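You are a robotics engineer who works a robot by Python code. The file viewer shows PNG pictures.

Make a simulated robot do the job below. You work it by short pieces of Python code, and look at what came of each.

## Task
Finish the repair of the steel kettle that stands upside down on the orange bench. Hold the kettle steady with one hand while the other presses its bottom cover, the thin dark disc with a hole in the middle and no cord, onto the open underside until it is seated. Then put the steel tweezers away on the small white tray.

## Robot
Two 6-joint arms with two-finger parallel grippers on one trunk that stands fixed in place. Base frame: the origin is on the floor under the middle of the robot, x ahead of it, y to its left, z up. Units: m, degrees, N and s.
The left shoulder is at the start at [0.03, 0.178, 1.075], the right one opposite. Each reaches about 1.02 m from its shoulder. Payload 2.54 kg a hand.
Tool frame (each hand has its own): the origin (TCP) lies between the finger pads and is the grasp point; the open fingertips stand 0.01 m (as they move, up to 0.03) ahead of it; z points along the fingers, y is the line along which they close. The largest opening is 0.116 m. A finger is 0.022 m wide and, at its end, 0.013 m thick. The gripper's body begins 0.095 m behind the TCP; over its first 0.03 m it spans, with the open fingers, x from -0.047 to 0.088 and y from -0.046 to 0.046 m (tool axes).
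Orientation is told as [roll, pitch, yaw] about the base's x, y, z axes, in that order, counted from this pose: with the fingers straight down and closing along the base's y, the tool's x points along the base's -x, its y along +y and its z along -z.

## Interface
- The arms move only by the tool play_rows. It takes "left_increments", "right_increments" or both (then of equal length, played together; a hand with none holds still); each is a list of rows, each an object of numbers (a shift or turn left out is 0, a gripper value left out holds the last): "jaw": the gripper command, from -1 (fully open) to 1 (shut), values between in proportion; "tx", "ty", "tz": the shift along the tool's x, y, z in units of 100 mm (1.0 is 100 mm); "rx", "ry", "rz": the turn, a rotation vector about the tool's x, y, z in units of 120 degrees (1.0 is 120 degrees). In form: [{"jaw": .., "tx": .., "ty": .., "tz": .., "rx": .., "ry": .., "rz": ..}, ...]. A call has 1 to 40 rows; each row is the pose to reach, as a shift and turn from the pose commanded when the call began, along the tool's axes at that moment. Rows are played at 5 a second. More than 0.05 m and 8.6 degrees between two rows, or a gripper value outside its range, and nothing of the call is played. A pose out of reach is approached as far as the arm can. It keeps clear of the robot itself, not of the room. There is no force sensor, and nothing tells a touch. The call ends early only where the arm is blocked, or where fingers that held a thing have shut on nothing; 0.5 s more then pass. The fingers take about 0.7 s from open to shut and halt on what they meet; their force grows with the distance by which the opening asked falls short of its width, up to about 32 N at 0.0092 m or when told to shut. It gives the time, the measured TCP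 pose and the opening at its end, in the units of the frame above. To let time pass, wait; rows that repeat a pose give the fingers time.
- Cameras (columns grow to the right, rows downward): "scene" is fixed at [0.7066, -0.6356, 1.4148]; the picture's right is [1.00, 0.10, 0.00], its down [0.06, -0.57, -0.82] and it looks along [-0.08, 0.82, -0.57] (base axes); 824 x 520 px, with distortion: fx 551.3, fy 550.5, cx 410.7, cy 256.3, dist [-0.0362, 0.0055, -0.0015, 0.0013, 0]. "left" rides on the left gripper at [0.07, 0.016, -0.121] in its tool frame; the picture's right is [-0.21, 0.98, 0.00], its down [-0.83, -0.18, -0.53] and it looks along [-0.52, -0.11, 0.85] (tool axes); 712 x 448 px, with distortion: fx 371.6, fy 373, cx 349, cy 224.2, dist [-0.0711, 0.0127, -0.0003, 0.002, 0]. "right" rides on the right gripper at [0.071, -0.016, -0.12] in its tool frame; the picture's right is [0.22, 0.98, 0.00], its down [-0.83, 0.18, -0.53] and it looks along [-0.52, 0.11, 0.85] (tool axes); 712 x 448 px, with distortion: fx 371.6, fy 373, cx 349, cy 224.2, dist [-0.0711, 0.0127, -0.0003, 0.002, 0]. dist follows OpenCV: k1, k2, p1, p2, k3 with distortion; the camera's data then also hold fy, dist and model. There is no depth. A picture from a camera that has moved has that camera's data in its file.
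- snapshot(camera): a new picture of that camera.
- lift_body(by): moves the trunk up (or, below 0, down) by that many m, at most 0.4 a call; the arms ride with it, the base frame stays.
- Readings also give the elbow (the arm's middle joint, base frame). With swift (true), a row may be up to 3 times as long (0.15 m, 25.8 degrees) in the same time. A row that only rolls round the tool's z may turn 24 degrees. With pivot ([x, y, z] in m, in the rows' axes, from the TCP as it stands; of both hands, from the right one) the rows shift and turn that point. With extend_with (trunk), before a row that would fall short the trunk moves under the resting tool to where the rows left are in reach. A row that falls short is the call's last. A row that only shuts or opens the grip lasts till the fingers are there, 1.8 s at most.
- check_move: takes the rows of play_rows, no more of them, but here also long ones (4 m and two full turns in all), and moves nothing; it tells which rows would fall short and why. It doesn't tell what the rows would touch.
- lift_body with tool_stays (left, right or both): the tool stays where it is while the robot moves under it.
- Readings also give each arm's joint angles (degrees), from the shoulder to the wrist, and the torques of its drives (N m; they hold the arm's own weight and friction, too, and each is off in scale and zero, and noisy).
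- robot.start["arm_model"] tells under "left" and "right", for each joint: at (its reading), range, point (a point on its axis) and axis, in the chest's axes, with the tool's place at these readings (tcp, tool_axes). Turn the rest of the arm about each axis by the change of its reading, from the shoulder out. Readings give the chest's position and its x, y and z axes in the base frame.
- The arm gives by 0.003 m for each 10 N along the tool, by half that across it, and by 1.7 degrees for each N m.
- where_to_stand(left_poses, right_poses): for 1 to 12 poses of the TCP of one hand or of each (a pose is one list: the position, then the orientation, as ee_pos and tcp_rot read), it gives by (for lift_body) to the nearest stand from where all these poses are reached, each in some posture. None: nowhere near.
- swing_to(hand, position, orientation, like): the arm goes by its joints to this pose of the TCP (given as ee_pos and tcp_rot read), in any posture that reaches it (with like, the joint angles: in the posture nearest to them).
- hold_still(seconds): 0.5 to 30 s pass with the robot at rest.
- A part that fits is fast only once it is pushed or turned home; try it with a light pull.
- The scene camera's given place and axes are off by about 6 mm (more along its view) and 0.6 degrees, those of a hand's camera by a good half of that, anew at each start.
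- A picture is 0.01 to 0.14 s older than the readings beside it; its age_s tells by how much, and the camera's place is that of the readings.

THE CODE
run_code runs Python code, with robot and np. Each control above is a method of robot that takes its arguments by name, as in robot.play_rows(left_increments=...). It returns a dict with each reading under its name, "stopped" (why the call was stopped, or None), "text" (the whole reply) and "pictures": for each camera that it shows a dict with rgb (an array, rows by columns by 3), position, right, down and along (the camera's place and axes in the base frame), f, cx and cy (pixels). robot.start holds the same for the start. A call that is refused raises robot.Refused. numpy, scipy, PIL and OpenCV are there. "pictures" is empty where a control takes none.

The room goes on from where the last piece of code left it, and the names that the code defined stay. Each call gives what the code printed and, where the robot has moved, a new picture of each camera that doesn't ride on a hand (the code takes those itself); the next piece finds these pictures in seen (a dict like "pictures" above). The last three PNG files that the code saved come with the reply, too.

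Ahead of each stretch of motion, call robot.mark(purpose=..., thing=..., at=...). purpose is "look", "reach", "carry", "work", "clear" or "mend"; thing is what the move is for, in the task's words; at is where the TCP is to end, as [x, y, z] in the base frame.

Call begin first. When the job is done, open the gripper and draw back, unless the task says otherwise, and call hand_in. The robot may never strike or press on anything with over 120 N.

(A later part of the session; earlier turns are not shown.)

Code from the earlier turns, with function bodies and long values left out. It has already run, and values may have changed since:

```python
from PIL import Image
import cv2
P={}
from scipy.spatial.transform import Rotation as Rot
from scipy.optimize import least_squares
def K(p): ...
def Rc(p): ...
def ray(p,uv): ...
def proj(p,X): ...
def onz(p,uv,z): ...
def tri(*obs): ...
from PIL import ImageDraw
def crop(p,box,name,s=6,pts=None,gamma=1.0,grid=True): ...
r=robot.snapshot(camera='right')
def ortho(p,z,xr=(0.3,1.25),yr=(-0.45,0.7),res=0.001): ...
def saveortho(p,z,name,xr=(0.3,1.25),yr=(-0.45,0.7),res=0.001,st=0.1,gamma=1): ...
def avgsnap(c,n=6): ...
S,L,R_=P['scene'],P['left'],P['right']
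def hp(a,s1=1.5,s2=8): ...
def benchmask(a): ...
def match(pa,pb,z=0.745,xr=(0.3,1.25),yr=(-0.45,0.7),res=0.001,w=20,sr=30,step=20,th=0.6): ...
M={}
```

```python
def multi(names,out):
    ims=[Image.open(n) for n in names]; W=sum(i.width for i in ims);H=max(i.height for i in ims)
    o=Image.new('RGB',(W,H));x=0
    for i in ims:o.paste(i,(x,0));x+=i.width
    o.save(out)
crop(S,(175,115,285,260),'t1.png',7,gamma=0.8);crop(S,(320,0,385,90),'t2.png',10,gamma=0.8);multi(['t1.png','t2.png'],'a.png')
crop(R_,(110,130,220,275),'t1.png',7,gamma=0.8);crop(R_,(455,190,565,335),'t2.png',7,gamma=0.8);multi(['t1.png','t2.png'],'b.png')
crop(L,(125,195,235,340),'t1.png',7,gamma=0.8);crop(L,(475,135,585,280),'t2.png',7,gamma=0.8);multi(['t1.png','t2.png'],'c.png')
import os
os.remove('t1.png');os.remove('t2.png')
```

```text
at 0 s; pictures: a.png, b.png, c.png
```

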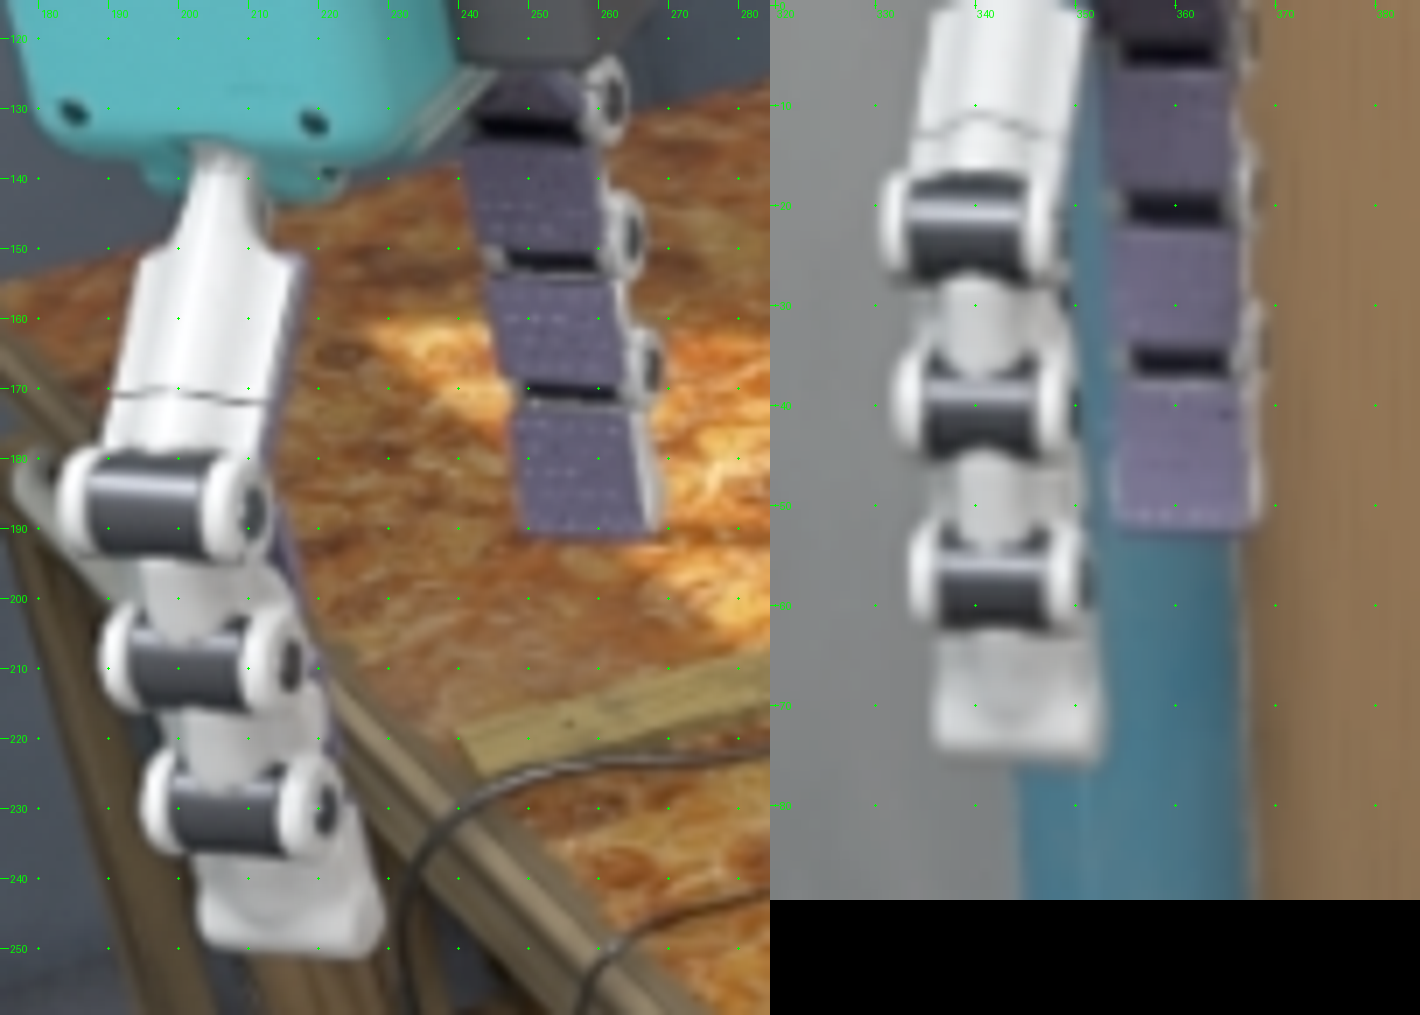

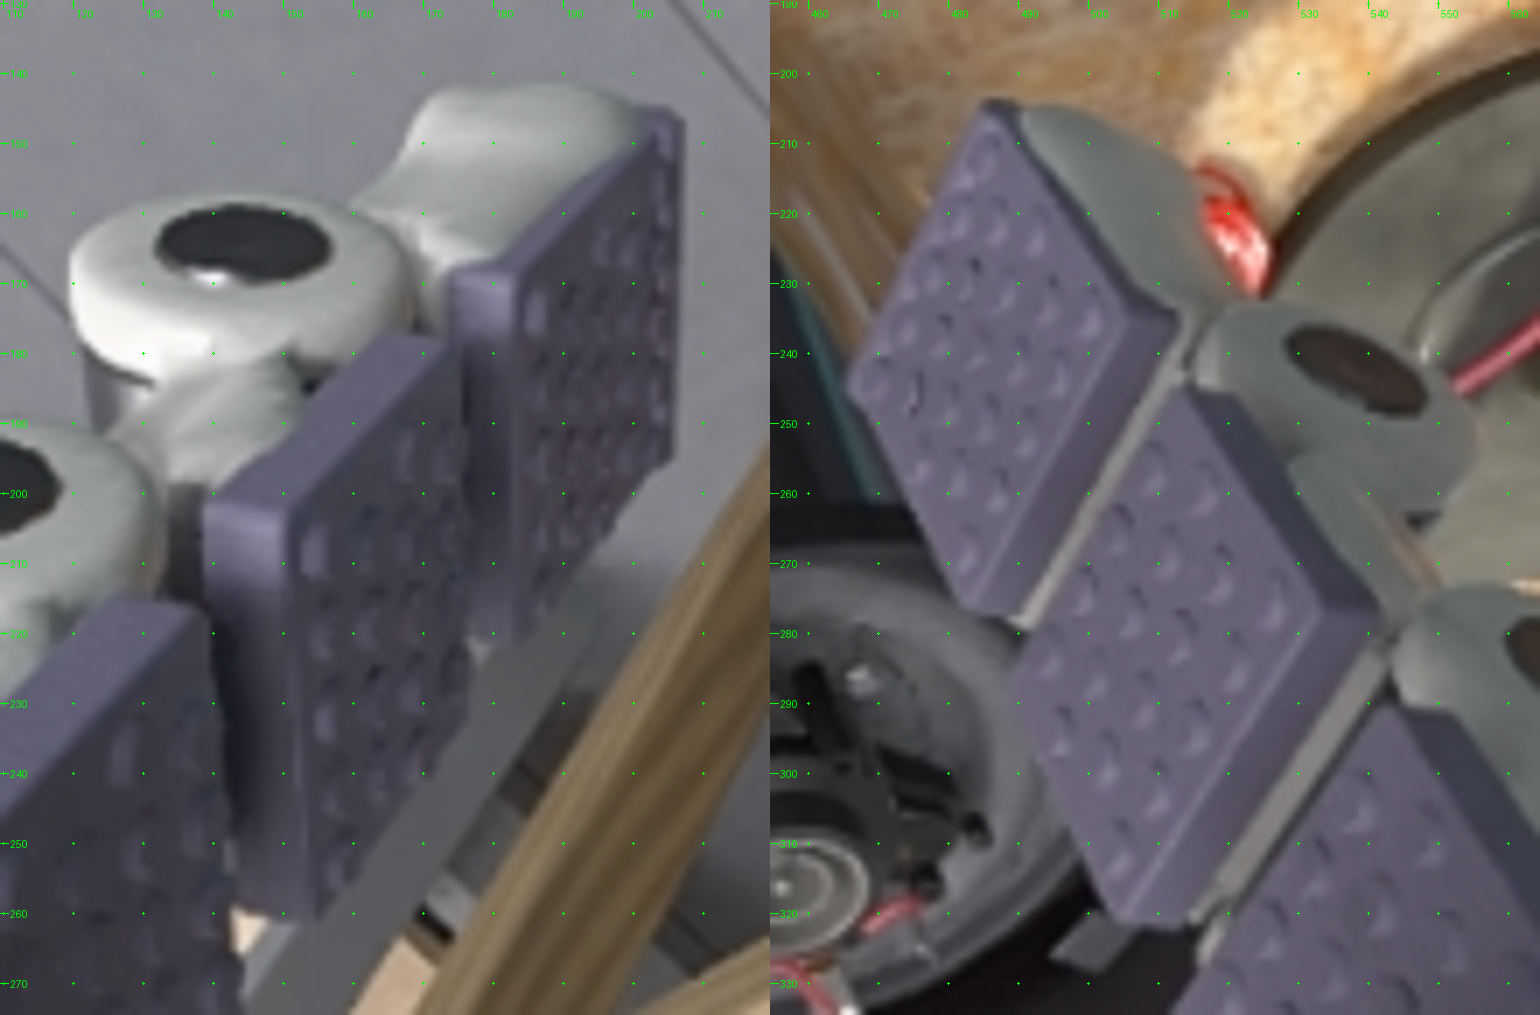

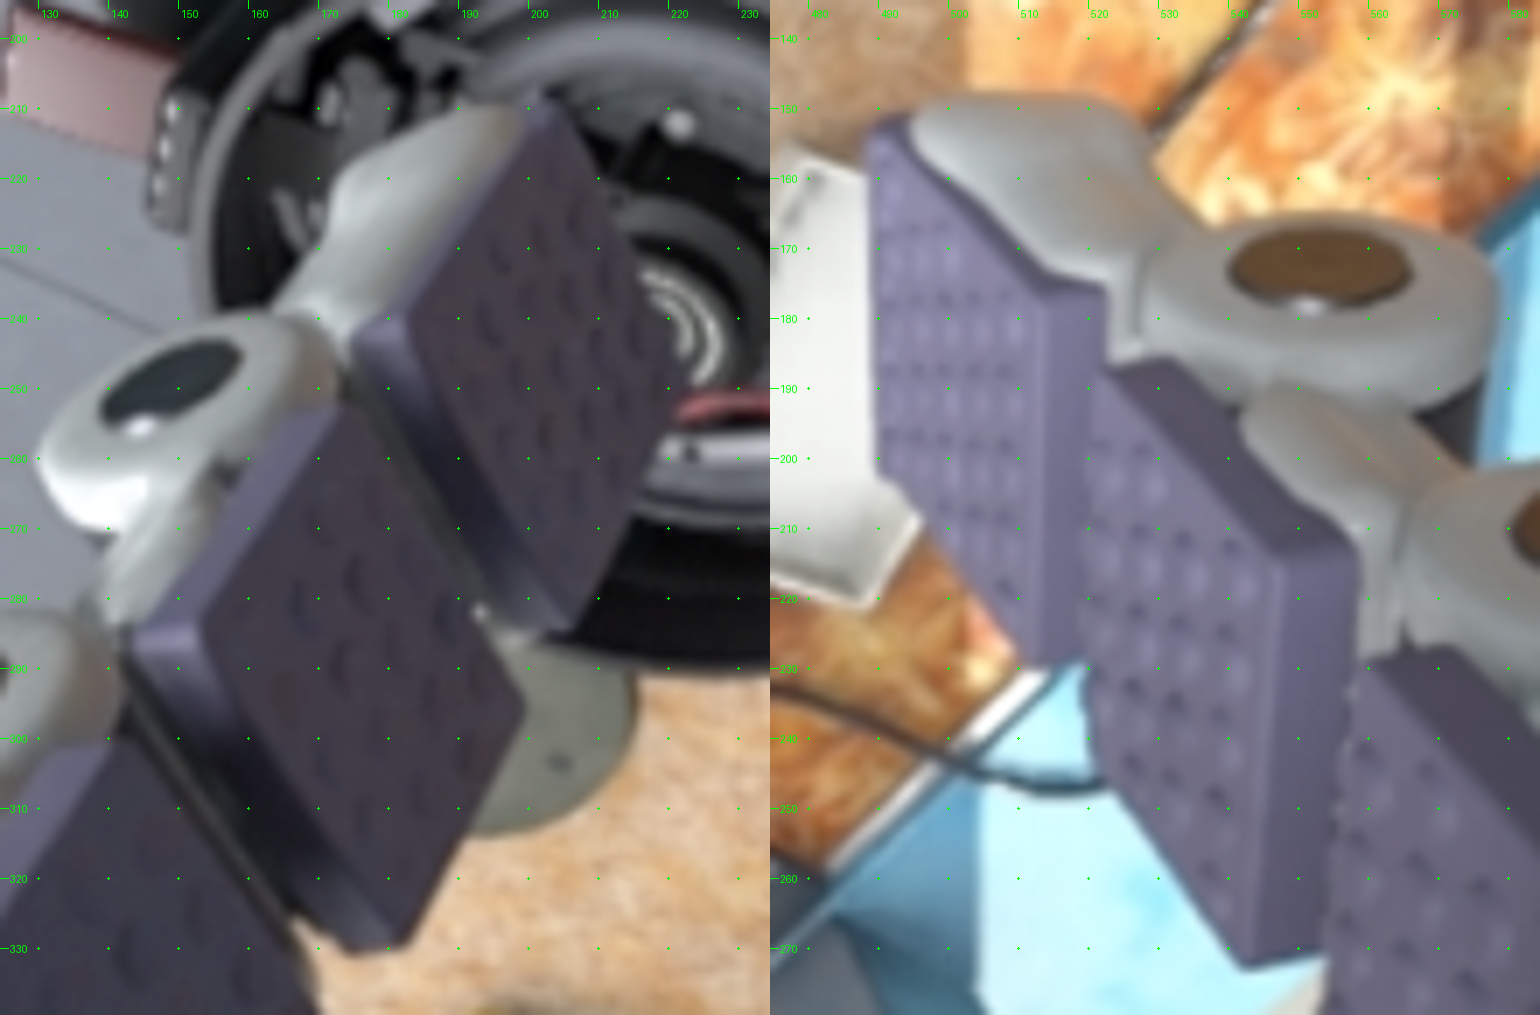

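```python
for c in ['left','right']: print(robot.start['pictures'][c]['position'])
from scipy import ndimage as ndi
def blob(p,uv,r=30,frac=0.5):
    g=p['rgb'][...,2].astype(float);u,v=int(uv[0]),int(uv[1])
    x0=max(0,u-r);sub=g[v-r:v+r,x0:u+r];c=g[v-1:v+2,u-1:u+2].mean()
    lab,n=ndi.label(ndi.binary_opening(sub<c+28,iterations=2));m=ndi.binary_fill_holes(lab==lab[r,u-x0]);yy,xx=np.nonzero(m)
    return np.array([xx.mean()+x0,yy.mean()+v-r]),m.sum()
kn={'right':[[(144,164),(102,199),(41,251)],[(538,242),(571,286),(617,347)]],'left':[[(149,249),(113,295),(65,358)],[(553,173),(597,211),(661,268)]]}
for c in kn:
    for s in range(2):
        for k in range(3):
            b,n=blob(P[c],kn[c][s][k]);print(c,s,k,kn[c][s][k],b.round(1),n)
```

```text
[0.4378 0.2425 1.3019]
[ 0.3807 -0.1503  1.2308]
right 0 0 (144, 164) [144.7 164.1] 191
right 0 1 (102, 199) [103.  199.1] 330
right 0 2 (41, 251) [ 42.1 250.8] 643
right 1 0 (538, 242) [538.3 242.4] 165
right 1 1 (571, 286) [571.6 286.1] 256
right 1 2 (617, 347) [617.1 347.1] 446
left 0 0 (149, 249) [149.5 248.9] 120
left 0 1 (113, 295) [113.9 294.9] 208
left 0 2 (65, 358) [ 65.4 358.9] 383
left 1 0 (553, 173) [553.5 172.6] 220
left 1 1 (597, 211) [597.1 211. ] 403
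left 1 2 (661, 268) [660.4 270.5] 946
at 0 s; pictures: none, as the robot has not moved
```

```python
R0=np.diag([-1.,1,-1])
def Rtool(rpy): return Rot.from_euler('xyz',rpy,degrees=True).as_matrix()@R0
def rpy_of(R): return Rot.from_matrix(R@R0).as_euler('xyz',degrees=True)
st=robot.start
mount={}
for c in ['left','right']:
    Rt=Rtool(st[c+'_tcp_rot']); mount[c]=(Rt.T@Rc(P[c]), Rt.T@(P[c]['position']-st[c+'_ee_pos'])); print(c,mount[c][0].T.round(4),mount[c][1].round(4))
nom={'left':np.array([0.07,0.016,-0.121]),'right':np.array([0.071,-0.016,-0.12])}
def corr(p,e):
    q=dict(p);R=Rc(p);q['position']=p['position']+R@e[:3];R2=R@Rot.from_rotvec(e[3:]).as_matrix()
    q['right'],q['down'],q['along']=R2.T;return q
def rays(p,uv):
    x=cv2.undistortPoints(np.array(uv,float).reshape(-1,1,2),K(p),np.array(p['dist'])).reshape(-1,2)
    return np.c_[x,np.ones(len(x))]@Rc(p).T
def onzs(p,uv,z):
    d=rays(p,uv);return p['position']+d*((z-p['position'][2])/d[:,2])[:,None]
kn={'right':[[(144.7,164.1),(103,199.1),(42.1,250.8)],[(538.3,242.4),(571.6,286.1),(617.1,347.1)]],'left':[[(149.3,248.9),(113.7,294.9),(65.4,358.9)],[(553.3,172.6),(597.1,211),(661,268.3)]]}
tips={'right':[[(207,146.5),(206,195.5)],[(485,204),(465.5,244.5)]],'left':[[(202.5,207.5),(222.5,247)],[(488.3,152.5),(489.5,202)]]}
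sc_t={'right':[(249.3,191.3),(266.8,191.3)],'left':[(353.8,53.2),(367.3,53.2)]}
sc_k=[[(221,230),(216,209.5),(210.3,187.5)],[(267.5,166.5),(265,147.7),(262.2,128.5)]]
free=[{'scene':(427.5,254),'right':(456,316.5)},{'scene':(453,250.5),'right':(464,335),'left':(250.5,257)}]
MA={k:(np.array([o[0] for o in v]),np.array([o[1] for o in v])) for k,v in M.items()}
def resid(x,mode,show=False):
    E={'scene':x[0:6],'left':x[6:12],'right':x[12:18]};zb=x[18];tw,tz=x[19:21];kk=x[21:30].reshape(3,3)
    Q={c:corr(P[c],E[c]) for c in P};out=[]
    for (a,b),(ua,ub) in MA.items():
        out.append(((onzs(Q[a],ua,zb)-onzs(Q[b],ub,zb))[:,:2]/0.001).ravel())
    for c in ['left','right']:
        Rt=Rtool(st[c+'_tcp_rot']); t=np.array(st[c+'_ee_pos']) if mode==0 else P[c]['position']-Rt@nom[c]
        W=lambda v:np.array(v)@Rt.T+t
        for s,sg in enumerate([-1,1]):
            out.append((proj(Q[c],W([[tw,sg*0.058,tz],[-tw,sg*0.058,tz]]))-tips[c][s]).ravel()/1.0)
            out.append((proj(Q[c],W(kk*[1,sg,1]))-kn[c][s]).ravel()/0.4)
            if c=='right': out.append((proj(Q['scene'],W(kk*[-1,sg,1]))-sc_k[s]).ravel()/1.0)
        out.append((proj(Q['scene'],W([[tw,0.058,tz],[-tw,0.058,tz]]))-sc_t[c]).ravel()/1.0)
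    for i,f in enumerate(free):
        for c,uv in f.items(): out.append((proj(Q[c],x[30+3*i:33+3*i])[0]-uv)/0.7)
    out.append(x[0:6]/[.006,.006,.01,.01,.01,.01]);out.append(x[6:18]/np.tile([.0035,.0035,.005,.006,.006,.006],2))
    if show:
        for o in out: print(np.round(o,1) if len(o)<20 else np.median(abs(o)))
    return np.concatenate(out)
x0=np.r_[np.zeros(18),0.745,0.011,0.01,[.013,.07,-.015,.014,.07,-.04,.015,.07,-.065],0.66,0.04,0.94,0.69,0.06,0.93]
sol={}
for mode in (0,1):
    s=least_squares(resid,x0,args=(mode,),loss='cauchy',f_scale=2,x_scale=0.01) if 0 else least_squares(resid,x0,args=(mode,),loss='soft_l1',x_scale=0.01)
    s=least_squares(resid,s.x,args=(mode,),loss='cauchy',f_scale=1.5,x_scale=0.01)
    sol[mode]=s.x;print(mode,s.cost,s.x.round(4));resid(s.x,mode,True)
```

```text
left [[-2.145e-01  9.767e-01  3.000e-04]
 [-8.268e-01 -1.815e-01 -5.323e-01]
 [-5.199e-01 -1.144e-01  8.465e-01]] [ 0.0719  0.0159 -0.1205]
right [[ 2.159e-01  9.764e-01  8.000e-04]
 [-8.247e-01  1.828e-01 -5.352e-01]
 [-5.227e-01  1.149e-01  8.448e-01]] [ 0.0684 -0.0165 -0.1191]
0 105.23659242587408 [-5.500e-03 -1.000e-04 -4.200e-03 -5.600e-03 -1.390e-02 -1.020e-02
  1.800e-03 -2.000e-03 -0.000e+00 -4.600e-03 -3.700e-03 -1.100e-03
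  2.100e-03 -1.100e-03 -6.400e-03 -1.400e-03  3.300e-03 -3.100e-03
  7.440e-01  1.100e-02  1.340e-02  1.220e-02  7.050e-02 -1.290e-02
  1.230e-02  7.100e-02 -3.700e-02  1.230e-02  7.150e-02 -6.110e-02
  6.483e-01  3.470e-02  9.439e-01  6.853e-01  6.230e-02  9.343e-01]
0.1302358839651574
0.11656384875387282
0.14488605904411367
[2.7 1.6 2.9 3.7]
[ 0.4  0.4  0.4  0.4  0.  -0. ]
[0.  0.1 0.  0.2]
[ 0.1 -0.  -0.7 -0.5 -0.2 -0.1]
[ 0.2 -0.9 -0.3 -0.5]
[ 0.8 -0.2  0.5 -0.5]
[ 0.   0.4 -0.7  0.5 -0.4  1. ]
[-0.  -0.2 -0.1 -0.4  0.4 -0.3]
[-0.1 -0.6 -0.3  0.1]
[ 0.6 -1.2  0.6 -0.5  0.1 -1.2]
[-0.3  0.7 -0.6  0.6 -0.7  0.3]
[-0.7 -0.9 -0.7  0.1]
[-0.1  0.3]
[0.1 0.2]
[-0.2  0.3]
[-0.   0.5]
[ 0.1 -0.2]
[-0.9 -0.  -0.4 -0.6 -1.4 -1. ]
[ 0.5 -0.6 -0.  -0.8 -0.6 -0.2  0.6 -0.3 -1.3 -0.2  0.6 -0.5]
1 120.37113767680154 [-3.000e-04  1.100e-03 -3.000e-04 -4.200e-03 -2.000e-02 -1.530e-02
  4.000e-04 -3.500e-03 -0.000e+00 -4.100e-03  2.300e-03 -6.600e-03
 -1.000e-04  1.000e-04 -3.500e-03 -1.200e-03  1.010e-02 -9.700e-03
  7.434e-01  1.080e-02  1.390e-02  1.200e-02  7.040e-02 -1.240e-02
  1.200e-02  7.090e-02 -3.650e-02  1.200e-02  7.140e-02 -6.050e-02
  6.485e-01  3.560e-02  9.433e-01  6.852e-01  6.390e-02  9.333e-01]
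0.11321139841602434
0.09240367745769196
0.13482649996561513
[ 2.4 -0.1  2.   1.7]
[-0.2 -4.3 -0.2 -4.5 -0.8 -5.7]
[ 0.4 -0.  -0.  -0.6]
[ 0.6  0.9 -0.   0.4  0.1 -0.4]
[ 0.2 -1.2 -0.5 -0.8]
[ 1.  -0.8  0.2 -1.6]
[ 0.7 -0.9 -0.1 -0.4 -0.   0.3]
[-0.5 -0.2 -0.5 -0.6 -0.1 -0.5]
[-0.1  0.9 -0.3  0.9]
[-0.1  4.2 -0.2  5.6 -1.1  5.1]
[0.4 0.6 0.1 0.5 0.1 0.2]
[ 0.2 -0.9 -0.1  0.2]
[-0.1  0.2]
[0.1 0.2]
[-0.1  0.4]
[0.2 0.3]
[-0.  -0.1]
[-0.1  0.2 -0.  -0.4 -2.  -1.5]
[ 0.1 -1.  -0.  -0.7  0.4 -1.1 -0.   0.  -0.7 -0.2  1.7 -1.6]
at 0 s; pictures: none, as the robot has not moved
```

```python
x=sol[0];E={'scene':x[0:6],'left':x[6:12],'right':x[12:18]};ZB=x[18]
Q={c:corr(P[c],E[c]) for c in P};S,L,R_=Q['scene'],Q['left'],Q['right']
print('dots',tri((S,(533,468.7)),(R_,(273.2,281.2))),tri((S,(596.7,464.5)),(R_,(276.6,318)),(L,(204.5,303.5))))
print('lug',tri((S,(439.3,238)),(R_,(500,324.5))))
print('switch',tri((S,(367.5,294)),(R_,(401,240)),(L,(127,194.5))),tri((S,(379,301.5)),(R_,(384.7,251.5)),(L,(124,210))))
rim={'scene':[(378,254),(380,245),(390,233.5),(410,225.8),(428,224.7),(450,227.8),(470,238.5),(478,255)],
 'right':[(390.3,325),(393.5,339),(402,349.3),(420,359.5),(447,363.5),(470,361),(490,354),(510,340.5)],
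 'left':[(151.3,230),(154,213),(163,200),(180,189.5),(202,185.8),(278.7,248),(275,266),(260,283),(240,290),(225,290.8)]}
def f(x): return np.concatenate([np.linalg.norm(onzs(Q[c],u,x[2])[:,:2]-x[:2],axis=1)-x[3] for c,u in rim.items()])
s=least_squares(f,[.65,.035,.95,.074]);print('rim',s.x,s.fun.round(4));KR=s.x
for c in Q: saveortho(Q[c],KR[2],f't{c}.png',(0.53,0.76),(-0.1,0.13),0.0004,0.02,gamma=0.6)
multi(['tscene.png','tleft.png','tright.png'],'a.png')
for c in ['scene','right']: saveortho(Q[c],ZB+0.003,f't{c}.png',(0.75,0.97),(-0.31,-0.09),0.0003,0.02)
multi(['tscene.png','tright.png'],'b.png')
for c in Q: os.remove(f't{c}.png')
```

```text
dots (array([ 0.8156, -0.1829,  0.7521]), [0.0001, 0.0001]) (array([ 0.9031, -0.1669,  0.7522]), [0.0002, 0.0003, 0.0002])
lug (array([0.6617, 0.0996, 0.9314]), [0.0001, 0.0001])
switch (array([ 0.5723, -0.0512,  0.9293]), [0.0, 0.0004, 0.0004]) (array([ 0.5901, -0.0646,  0.9295]), [0.001, 0.0015, 0.0012])
rim [0.64828513 0.03549859 0.9491665  0.07501365] [-0.0011 -0.0016 -0.0001  0.0005 -0.0008 -0.0002 -0.0004  0.0001 -0.0004
  0.0003  0.0002  0.0004  0.      0.0007  0.0009  0.0006  0.0003  0.0006
  0.0006  0.0007  0.0007 -0.0002 -0.0003  0.0002 -0.0006 -0.001 ]
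at 0 s; pictures: a.png, b.png
```

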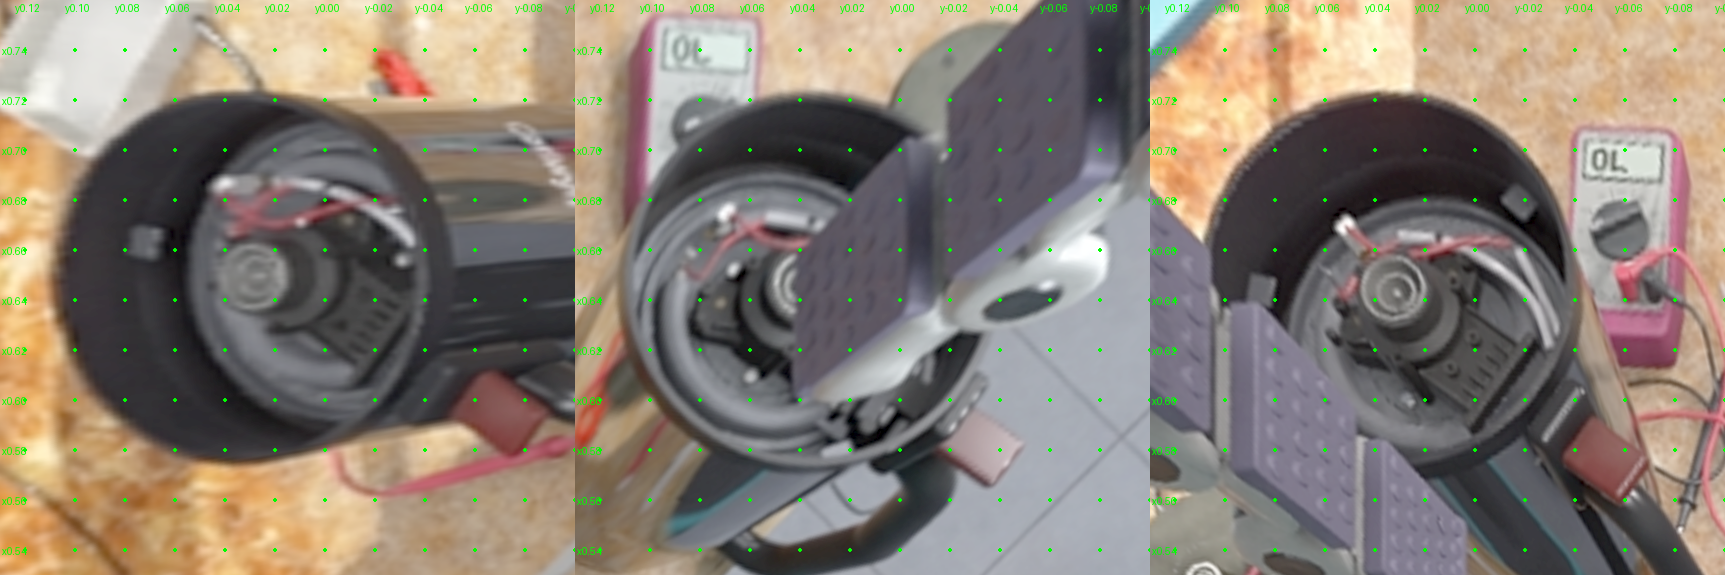

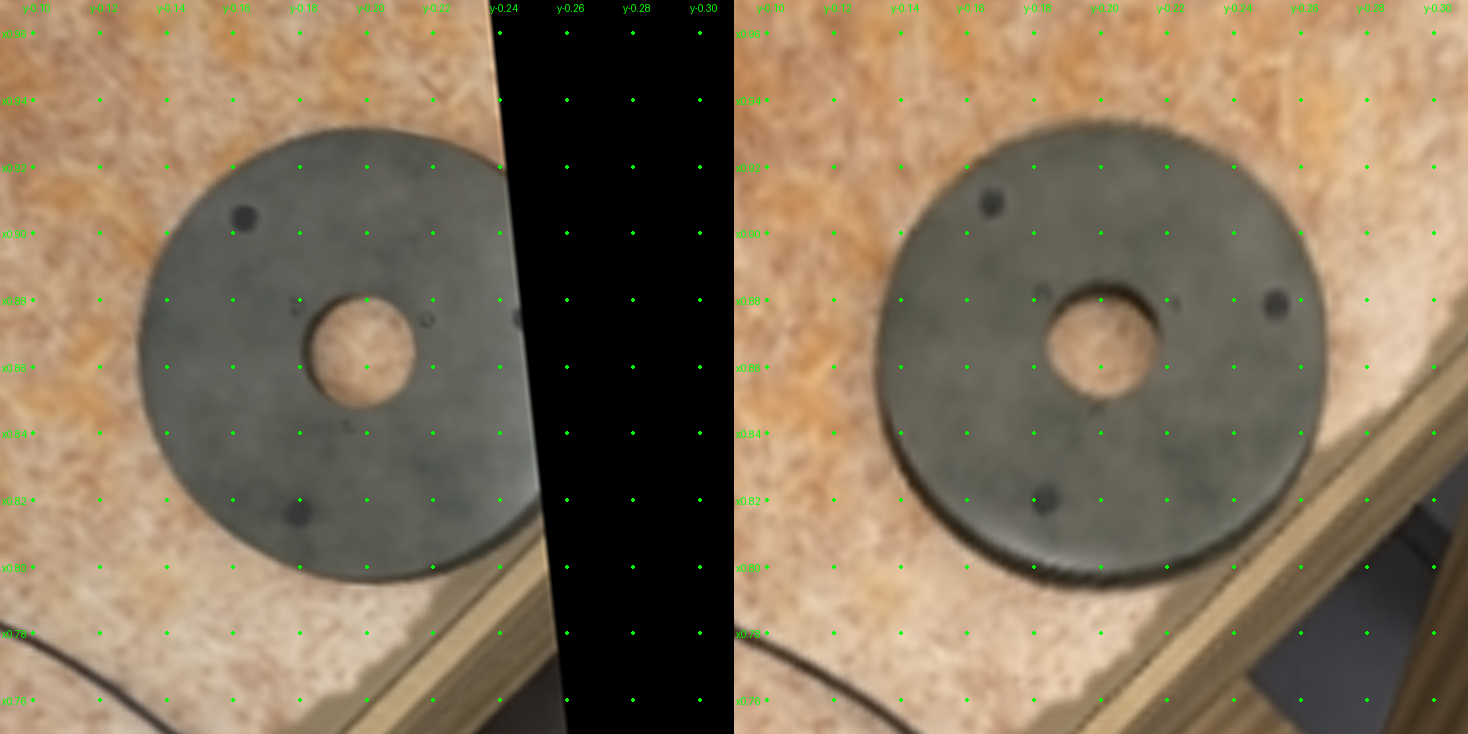

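```python
def planeview(p,O,U,V,ur,vr,res,name,st=0.02,gamma=0.7):
    us=np.arange(ur[0],ur[1],res);vs=np.arange(vr[1],vr[0],-res);VV,UU=np.meshgrid(vs,us,indexing='ij')
    Pw=np.array(O)+UU[...,None]*U+VV[...,None]*V
    Xc=(Pw.reshape(-1,3)-p['position'])@Rc(p)
    x=Xc[:,0]/Xc[:,2];y=Xc[:,1]/Xc[:,2];r2=x*x+y*y;k1,k2,p1,p2,k3=p['dist'];f=1+k1*r2+k2*r2*r2
    u=p['f']*(x*f+2*p1*x*y+p2*(r2+2*x*x))+p['cx'];v=p['fy']*(y*f+p1*(r2+2*y*y)+2*p2*x*y)+p['cy'];u[(Xc[:,2]<=0)|(r2>3)]=-100
    a=cv2.remap(p['rgb'],u.reshape(UU.shape).astype(np.float32),v.reshape(UU.shape).astype(np.float32),cv2.INTER_CUBIC)
    im=Image.fromarray(((a/255.)**gamma*255).astype(np.uint8));d=ImageDraw.Draw(im)
    for v in np.arange(np.ceil(vr[0]/st)*st,vr[1],st):
        Y=(vr[1]-v)/res;d.text((2,Y-5),f'{v:.3f}',fill=(0,255,0))
        for u in np.arange(np.ceil(ur[0]/st)*st,ur[1],st):
            X=(u-ur[0])/res;d.ellipse([X-1.5,Y-1.5,X+1.5,Y+1.5],fill=(0,255,0));d.text((X-10,2),f'{u:.2f}',fill=(0,255,0))
    if name: im.save(name)
    return im
def hcat(ims,out):
    o=Image.new('RGB',(sum(i.width for i in ims),max(i.height for i in ims)));x=0
    for i in ims:o.paste(i,(x,0));x+=i.width
    o.save(out)
KC=np.array([0.6483,0.0352,0]);ha=np.radians(-125.8);HU=np.array([np.cos(ha),np.sin(ha),0]);Z=np.array([0,0,1.]);HT=np.cross(Z,HU)
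hcat([planeview(Q[c],KC,HU,Z,(0.0,0.18),(0.72,0.97),0.0004,None) for c in Q],'a.png')
def f(x): return np.concatenate([np.linalg.norm(onzs(Q[c],u,x[2])[:,:2]-x[:2],axis=1)-x[3] for c,u in pts.items()])
pts={'scene':[(557.2,481),(560,475),(567.5,472.6),(577,476),(582,482),(583.3,488),(580,494),(573,496),(564,493)],'right':[(251,298),(254,293.5),(260,292.1),(267,294.5),(270.2,300),(268,304.3),(262,306.3),(255,304.6)]}
s=least_squares(f,[.865,-.2,.75,.017]);print('hole',s.x,s.fun.round(4))
pts={'scene':[(520,464),(530,452),(545,444.3),(560,442.3),(580,446),(600,456.3),(615,473),(622.3,498),(619,515)],'right':[(223.6,293),(226,304),(235,315),(250,322.5),(266,324.8),(282,321.7),(294,312)]}
s=least_squares(f,[.865,-.2,.75,.068]);print('outer',s.x,s.fun.round(4))
CC=np.array([0.8645,-0.2003,0]);
for tilt in [0,3,5,7,9,12,15]:
    print(tilt,robot.where_to_stand(right_poses=[[CC[0]-0.0405-0.025*np.sin(np.radians(tilt)),CC[1],0.772,0,-tilt,90]])['text'])
```

```text
hole [ 0.86346563 -0.200533    0.75158926  0.01715135] [-0.0002  0.0001  0.0001 -0.0002 -0.0004 -0.      0.0002  0.0001 -0.0002
 -0.0001 -0.0002  0.0001  0.0003  0.0001 -0.0002  0.      0.0005]
outer [ 0.86306646 -0.20079381  0.75001548  0.06746378] [ 0.0016  0.0001 -0.0003 -0.0003 -0.0003  0.0008  0.0005 -0.0001  0.0008
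 -0.0015 -0.0005  0.0008  0.0004 -0.0001 -0.0004 -0.0014]
0 by: None
3 by: None
5 by: None
7 by: None
9 by: None
12 by: None
15 by: None
at 0 s; pictures: scene, a.png
```

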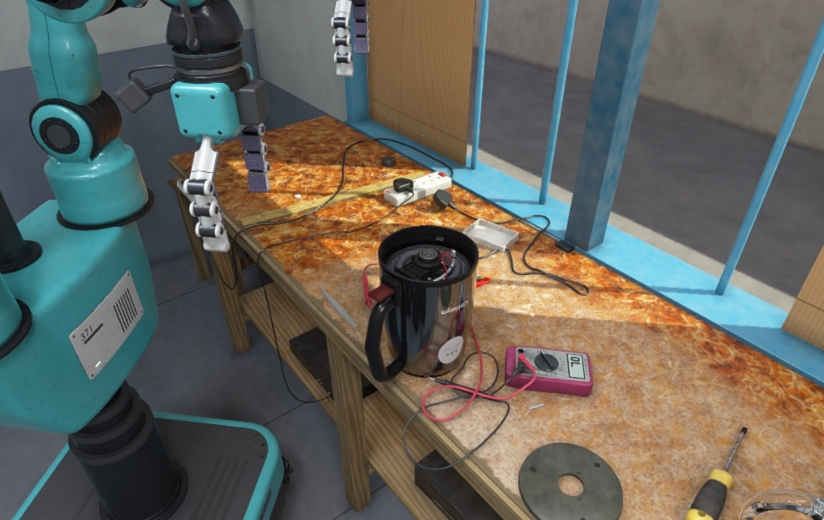

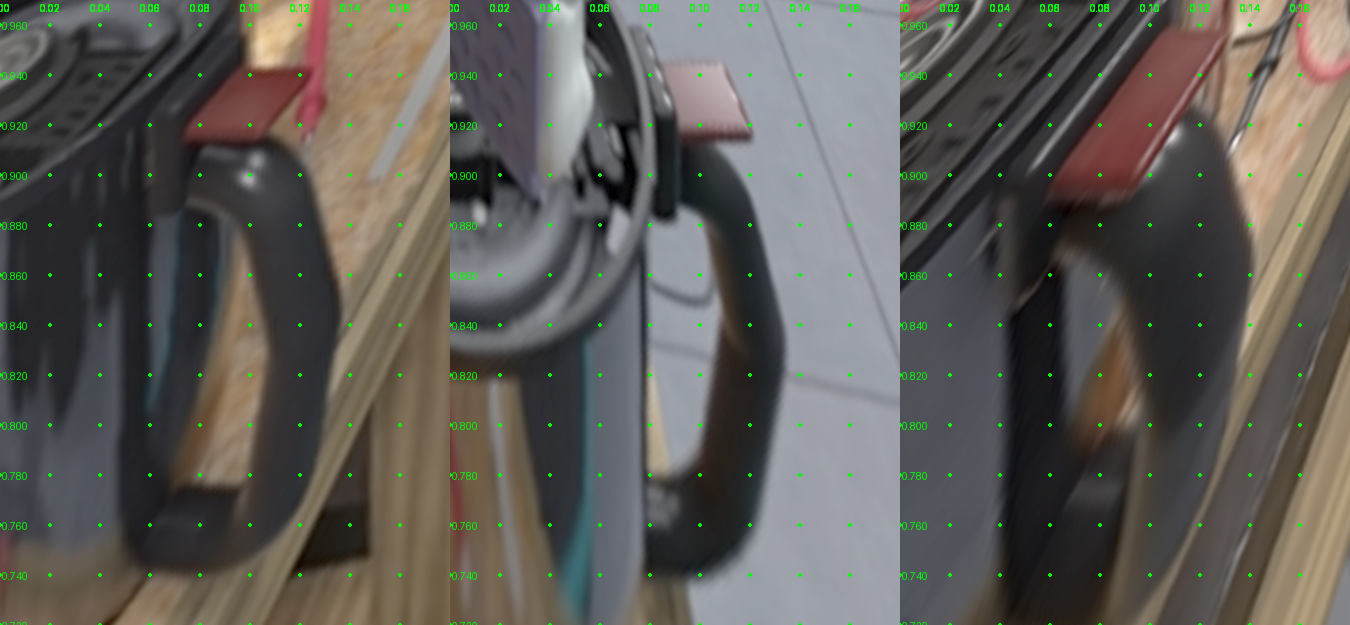

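```python
CC=np.array([0.8634,-0.2006,0])
def rv(ax,deg): return Rot.from_rotvec(np.array(ax,float)/np.linalg.norm(ax)*np.radians(deg)).as_matrix()
def coverpose(phi,ty,tx=0,tipz=0.026):
    # phi: direction from the cover's centre to the outer finger; ty lean about closing line; tx lean about tool x
    u=np.array([np.cos(np.radians(phi)),np.sin(np.radians(phi)),0]); y=u if u[1]>=0 else -u
    z=np.array([0,0,-1.]);x=np.cross(y,z);R=np.c_[x,y,z]
    R=rv(y,-ty)@R
    R=rv(np.cross(Z,u),tx)@R
    tip=CC+0.0405*u+[0,0,ZB+0.001+0.011*np.sin(np.radians(ty))+0.027*np.sin(np.radians(tx))]
    return tip-R[:,2]*tipz,R
for phi,tx in [(180,0),(180,5),(180,8),(180,12),(180,16),(90,0),(110,0),(120,0),(135,0),(120,3),(135,3),(150,3)]:
    o=[]
    for ty in ([0] if phi==180 else [10,15,20,25,30,35]):
        p,R=coverpose(phi,ty,tx)
        w=p-0.245*R[:,2]
        o.append((ty,round(float(np.hypot(w[0]-.0297,w[1]+.178)),3),robot.where_to_stand(right_poses=[list(p)+list(rpy_of(R))])['text']))
    print(phi,tx,o)
```

```text
180 0 [(0, 0.794, 'by: None')]
180 5 [(0, 0.77, 'by: None')]
180 8 [(0, 0.756, 'by: None')]
180 12 [(0, 0.737, 'by: 0.0')]
180 16 [(0, 0.719, 'by: 0.0')]
90 0 [(10, 0.787, 'by: None'), (15, 0.764, 'by: None'), (20, 0.741, 'by: None'), (25, 0.719, 'by: 0.0'), (30, 0.698, 'by: 0.0'), (35, 0.678, 'by: -0.1')]
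110 0 [(10, 0.776, 'by: None'), (15, 0.754, 'by: None'), (20, 0.733, 'by: 0.0'), (25, 0.713, 'by: 0.0'), (30, 0.693, 'by: 0.0'), (35, 0.675, 'by: -0.1')]
120 0 [(10, 0.773, 'by: None'), (15, 0.753, 'by: None'), (20, 0.734, 'by: 0.0'), (25, 0.716, 'by: 0.0'), (30, 0.698, 'by: 0.0'), (35, 0.682, 'by: -0.1')]
135 0 [(10, 0.772, 'by: None'), (15, 0.757, 'by: None'), (20, 0.742, 'by: None'), (25, 0.728, 'by: 0.0'), (30, 0.715, 'by: 0.0'), (35, 0.703, 'by: -0.1')]
120 3 [(10, 0.766, 'by: None'), (15, 0.746, 'by: None'), (20, 0.727, 'by: 0.0'), (25, 0.709, 'by: 0.0'), (30, 0.691, 'by: 0.0'), (35, 0.675, 'by: -0.1')]
135 3 [(10, 0.762, 'by: None'), (15, 0.747, 'by: None'), (20, 0.732, 'by: 0.0'), (25, 0.718, 'by: 0.0'), (30, 0.705, 'by: 0.0'), (35, 0.694, 'by: -0.1')]
150 3 [(10, 0.764, 'by: None'), (15, 0.754, 'by: None'), (20, 0.745, 'by: None'), (25, 0.736, 'by: -0.1'), (30, 0.729, 'by: 0.0'), (35, 0.723, 'by: -0.1')]
at 0 s; pictures: scene
```

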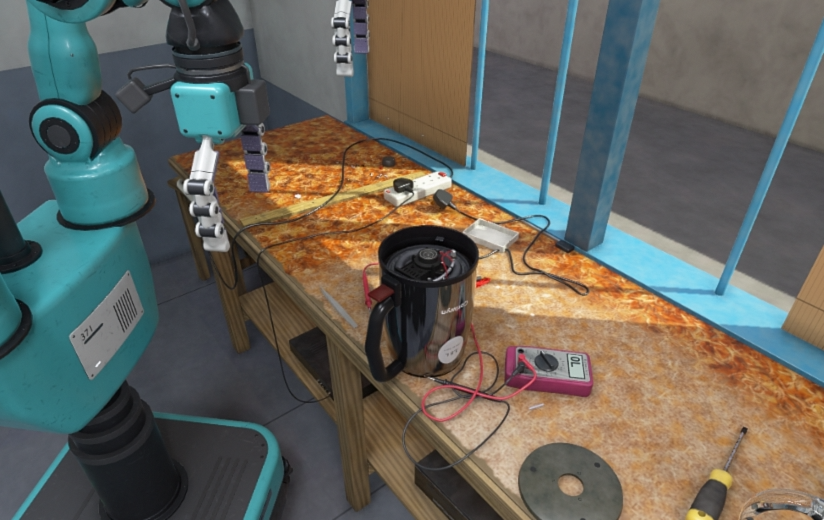

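```python
X_,Y_=np.array([1.,0,0]),np.array([0,1.,0])
ea=np.radians(-46.3);EU=np.array([np.cos(ea),np.sin(ea),0]);EN=np.cross(Z,EU);EO=np.array([0.80,-0.243,ZB])
ims=[planeview(Q[c],EO,EU,EN,(-0.6,0.12),(-0.05,0.16),0.0005,None,gamma=0.9) for c in Q]
o=Image.new('RGB',(ims[0].width,sum(i.height for i in ims)))
for k,i in enumerate(ims):o.paste(i,(0,k*i.height))
o.save('a.png')
cur={h:(np.array(st[h+'_ee_pos']),Rtool(st[h+'_tcp_rot'])) for h in ['left','right']}
def row(h,p,R,jaw=None,base=None):
    p0,Rb=base or cur[h];t=Rb.T@(p-p0)/0.1;w=np.degrees(Rot.from_matrix(Rb.T@R).as_rotvec())/120
    d=dict(tx=float(t[0]),ty=float(t[1]),tz=float(t[2]),rx=float(w[0]),ry=float(w[1]),rz=float(w[2]))
    if jaw is not None:d['jaw']=float(np.clip(jaw,-1,1))
    return d
def hookpose(C,phi,tx,gap,tipz,h,inner):
    u=np.array([np.cos(np.radians(phi)),np.sin(np.radians(phi)),0]);y=-u;z=-Z;R=rv(np.cross(Z,u),tx)@np.c_[np.cross(y,z),y,z]
    tip=np.array([C[0],C[1],ZB+h])+inner*u
    return tip-R@np.array([0,gap/2,tipz]),R
for tx in [4,5,6,7,8,9]:
    p,R=hookpose(CC,195,tx,0.116,0.0134,0.002,0.006)
    print(tx,p.round(4),rpy_of(R).round(1),robot.check_move(right_increments=[row('right',p,R)])['text'])
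```

```text
4 [ 0.8008 -0.2174  0.7553] [  4.   0. -75.] every row is in reach
5 [ 0.8007 -0.2174  0.7543] [  5.   0. -75.] every row is in reach
6 [ 0.8005 -0.2174  0.7533] [  6.   0. -75.] every row is in reach
7 [ 0.8004 -0.2175  0.7522] [  7.   0. -75.] every row is in reach
8 [ 0.8003 -0.2175  0.7512] [  8.   0. -75.] every row is in reach
9 [ 0.8002 -0.2175  0.7502] [  9.   0. -75.] every row is in reach
at 0 s; pictures: scene, a.png
```

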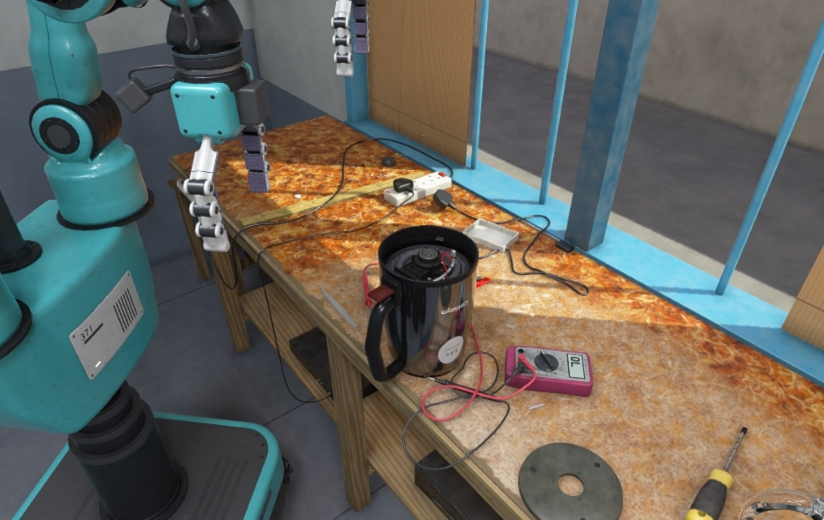

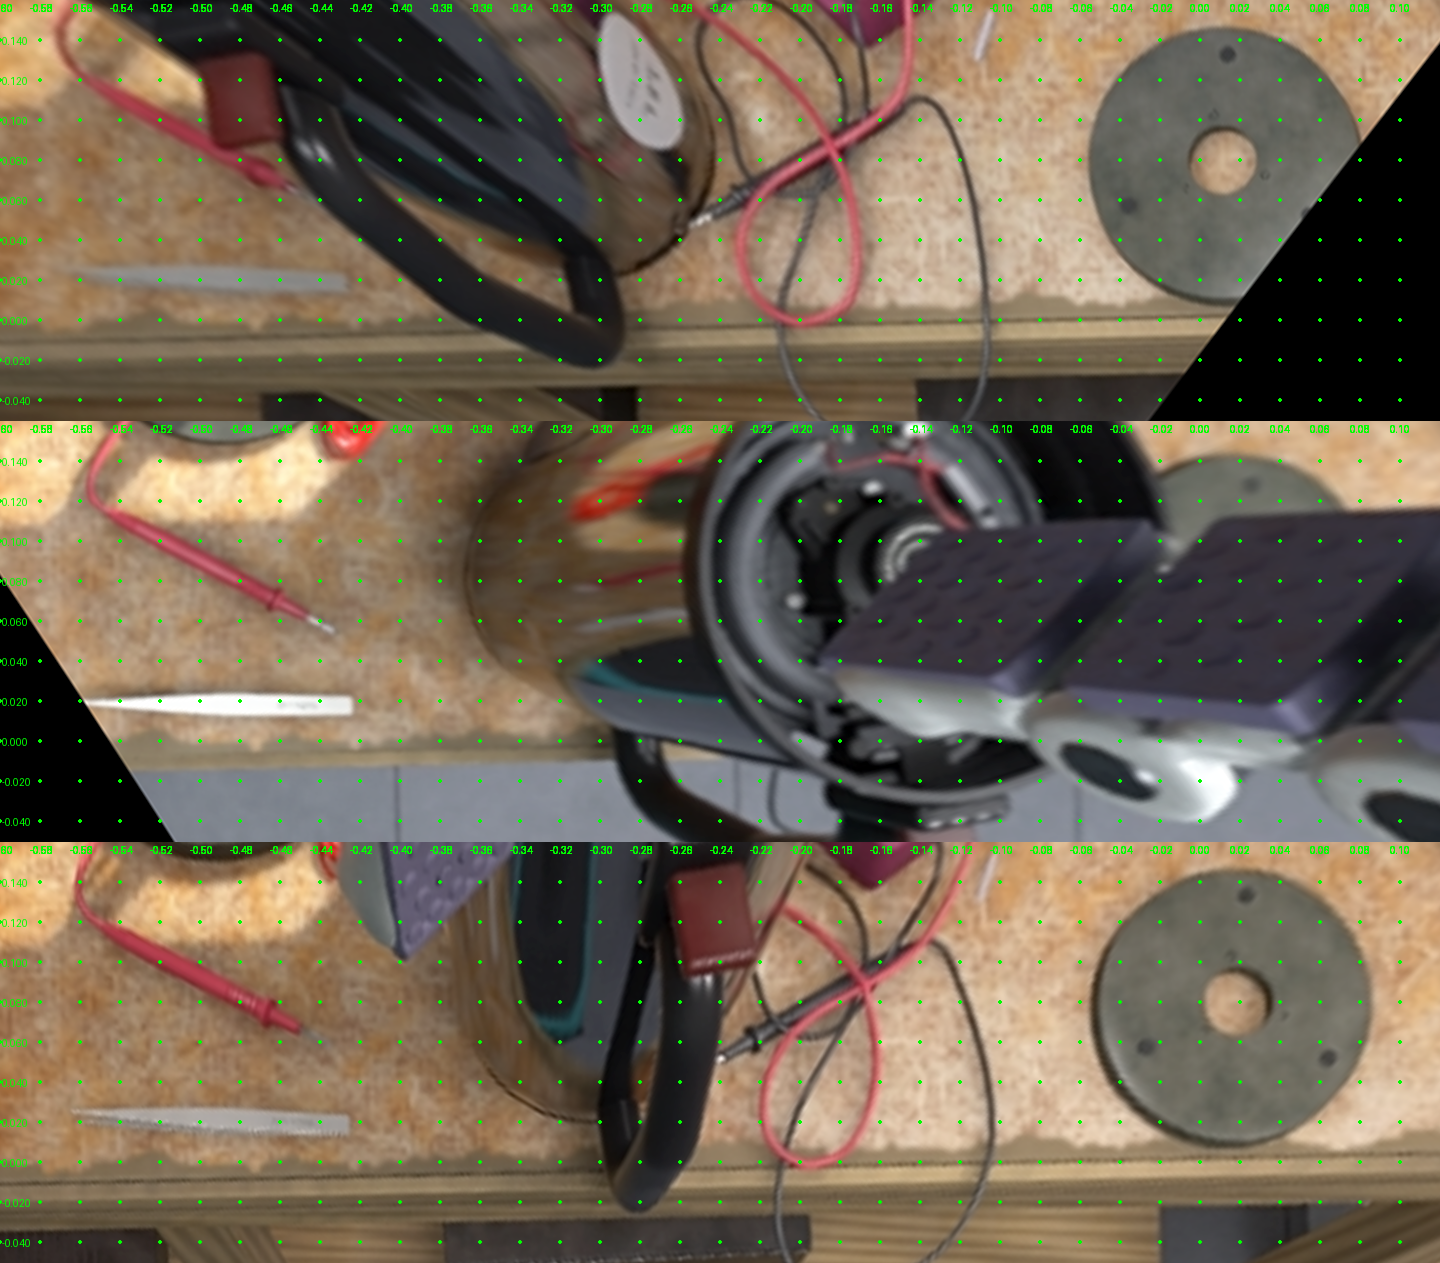

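```python
ea=np.radians(-45.1);EU=np.array([np.cos(ea),np.sin(ea),0]);EN=np.cross(Z,EU)
for tx in [0,1,2,3]:
    p,R=hookpose(CC,195,tx,0.116,0.0134,0.002,0.006)
    print(tx,p.round(4),rpy_of(R).round(1),robot.check_move(right_increments=[row('right',p,R)])['text'])
for tx in [0,3,4,5,6,7,8,9]:
    p,R=hookpose(CC,180,tx,0.07,0.026,0.003,0.009)
    print(tx,p.round(4),rpy_of(R).round(1),robot.check_move(right_increments=[row('right',p,R)])['text'])
```

```text
0 [ 0.8016 -0.2172  0.7594] [  0.   0. -75.] right hand would fall short: row 1 (row 1: joint 2 at its end (1 is at the shoulder); short by 0.012 m and 2.0 degrees; the last pose is in reach with the trunk moved by -0.05 m; with extend_with the robot looks for a place from which the rows are in reach)
1 [ 0.8014 -0.2172  0.7584] [  1.   0. -75.] right hand would fall short: row 1 (row 1: joint 2 at its end (1 is at the shoulder); short by 0.008 m and 1.0 degrees; the last pose is in reach with the trunk moved by -0.05 m; with extend_with the robot looks for a place from which the rows are in reach)
2 [ 0.8012 -0.2173  0.7574] [  2.   0. -75.] right hand would fall short: row 1 (row 1: joint 2 at its end (1 is at the shoulder); short by 0.004 m and 0.0 degrees; the last pose is in reach with the trunk moved by -0.05 m; with extend_with the robot looks for a place from which the rows are in reach)
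3 [ 0.801  -0.2173  0.7564] [  3.   0. -75.] every row is in reach
0 [ 0.8194 -0.2006  0.773 ] [  0.   0. -90.] right hand would fall short: row 1 (row 1: joint 2 at its end (1 is at the shoulder); short by 0.025 m and 4.0 degrees; no clear posture reaches the last pose from here; it does with the tool turned by [21.0, -21.0, 0.0] degrees about the base axes; with extend_with the robot looks for a place from which the rows are in reach)
3 [ 0.8181 -0.2006  0.7711] [  3.   0. -90.] right hand would fall short: row 1 (row 1: joint 2 at its end (1 is at the shoulder); short by 0.011 m and 2.0 degrees; the last pose is in reach with the trunk moved by -0.05 m; with extend_with the robot looks for a place from which the rows are in reach)
4 [ 0.8177 -0.2006  0.7705] [  4.  -0. -90.] right hand would fall short: row 1 (row 1: joint 2 at its end (1 is at the shoulder); short by 0.007 m and 1.0 degrees; the last pose is in reach with the trunk moved by -0.05 m; with extend_with the robot looks for a place from which the rows are in reach)
5 [ 0.8173 -0.2006  0.7699] [  5.   0. -90.] every row is in reach
6 [ 0.8169 -0.2006  0.7692] [  6.   0. -90.] every row is in reach
7 [ 0.8165 -0.2006  0.7686] [  7.   0. -90.] every row is in reach
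8 [ 0.8161 -0.2006  0.7679] [  8.   0. -90.] every row is in reach
9 [ 0.8158 -0.2006  0.7672] [  9.   0. -90.] every row is in reach
at 0 s; pictures: scene
```

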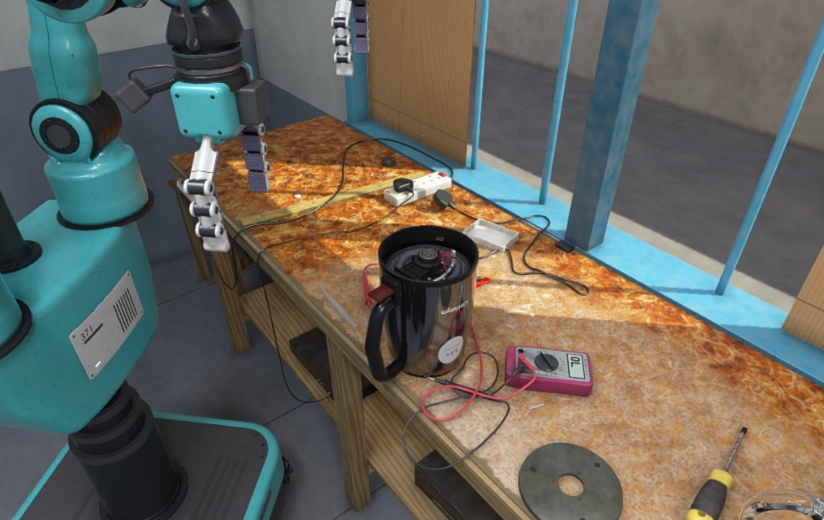

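```python
from scipy.spatial.transform import Slerp
from math import comb
cur={h:(np.array(st[h+'_ee_pos']),Rtool([0,0,0])) for h in ['left','right']}
gapc={'left':0.116,'right':0.116}
def J(g): return 1-2*g/0.116
def ease(t): return t*t*(3-2*t)
def path(h,p,R,n,ctrl=(),gap=None,rs=(0,1),gs=(0,1),start=None):
    p0,Ra,g0=start or (*cur[h],gapc[h]);pts=np.array([p0,*ctrl,p],float);m=len(pts)-1
    tt=np.linspace(0,1,400);B=sum(comb(m,i)*(tt**i*(1-tt)**(m-i))[:,None]*pts[i] for i in range(m+1))
    sl=np.r_[0,np.cumsum(np.linalg.norm(np.diff(B,axis=0),axis=1)+1e-12)];sl/=sl[-1]
    sp=Slerp([0,1],Rot.from_matrix([Ra,R]));out=[]
    for k in range(1,n+1):
        t=k/n;s=ease(t);q=np.array([np.interp(s,sl,B[:,i]) for i in range(3)])
        a=ease(np.clip((t-rs[0])/(rs[1]-rs[0]),0,1));b=np.clip((t-gs[0])/(gs[1]-gs[0]),0,1)
        out.append((q,sp(a).as_matrix(),g0 if gap is None else g0+(gap-g0)*b))
    return out
def rows(**k): return {h+'_increments':[row(h,p,R,J(g)) for p,R,g in v] for h,v in k.items()}
def chk(**k): print(robot.check_move(**rows(**k))['text'])
last=st
def go(**k):
    global last
    r=robot.play_rows(**rows(**k));last=r
    for h,v in k.items():
        cur[h]=(v[-1][0].copy(),v[-1][1].copy());gapc[h]=v[-1][2]
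    print('t',r['t'],'stopped',r['stopped'],'chest',r['chest position'])
    if r['stopped'] or 'short' in r['text']: print(r['text'])
    for h in ['left','right']:
        e=np.array(r[h+'_ee_pos'])-cur[h][0];w=np.degrees(Rot.from_matrix(Rtool(r[h+'_tcp_rot'])@cur[h][1].T).as_rotvec())
        print(h,r[h+'_ee_pos'],r[h+'_tcp_rot'],'gap',r[h+'_finger_gap'],'err mm',(e*1000).round(1),'deg',w.round(2),'\n   q',r[h+'_joint angles'],'tq',r[h+'_joint torques'])
    return r
def shot(c):
    p=avgsnap(c);q=corr(p,E[c]);q['raw']=p;q['read']={k:v for k,v in last.items() if k!='pictures'};return q
be=np.radians(28);zl=HT*np.cos(be)-Z*np.sin(be);yl=-HU;RL=np.c_[np.cross(yl,zl),yl,zl]
HP=KC+0.122*HU+[0,0,0.83]
pl=HP-0.06*zl
ph,RH=hookpose(CC,192,5,0.116,0.0134,0.002,0.006)
A=path('left',pl,RL,20,ctrl=[pl-0.13*zl+[0,0,0.02]],gap=0.04,rs=(0,0.9),gs=(0.1,0.5))
B=path('right',ph+[0,0,0.04],RH,20,ctrl=[[0.74,-0.225,1.02]],rs=(0,0.9))
print(HP,pl,rpy_of(RL),ph,rpy_of(RH))
chk(left=A+[(HP,RL,0.04)],right=B+[(ph,RH,0.116)])
```

```text
[ 0.57693516 -0.06374979  0.83      ] [ 0.53396755 -0.03276057  0.85816829] [ 3.18055468e-15 -6.20000000e+01 -3.58000000e+01] [ 0.79987207 -0.21410328  0.75430982] [ 5.00000000e+00  1.27222187e-14 -7.80000000e+01]
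left hand would fall short: row 14, 15, 16, 17, 18, 19, 20, 21 (row 14: joint 3 at its end (1 is at the shoulder); short by 0.018 m and 3.0 degrees; the last pose is in reach with the trunk moved by -0.1 m; with extend_with the robot looks for a place from which the rows are in reach)
at 0 s; pictures: scene
```

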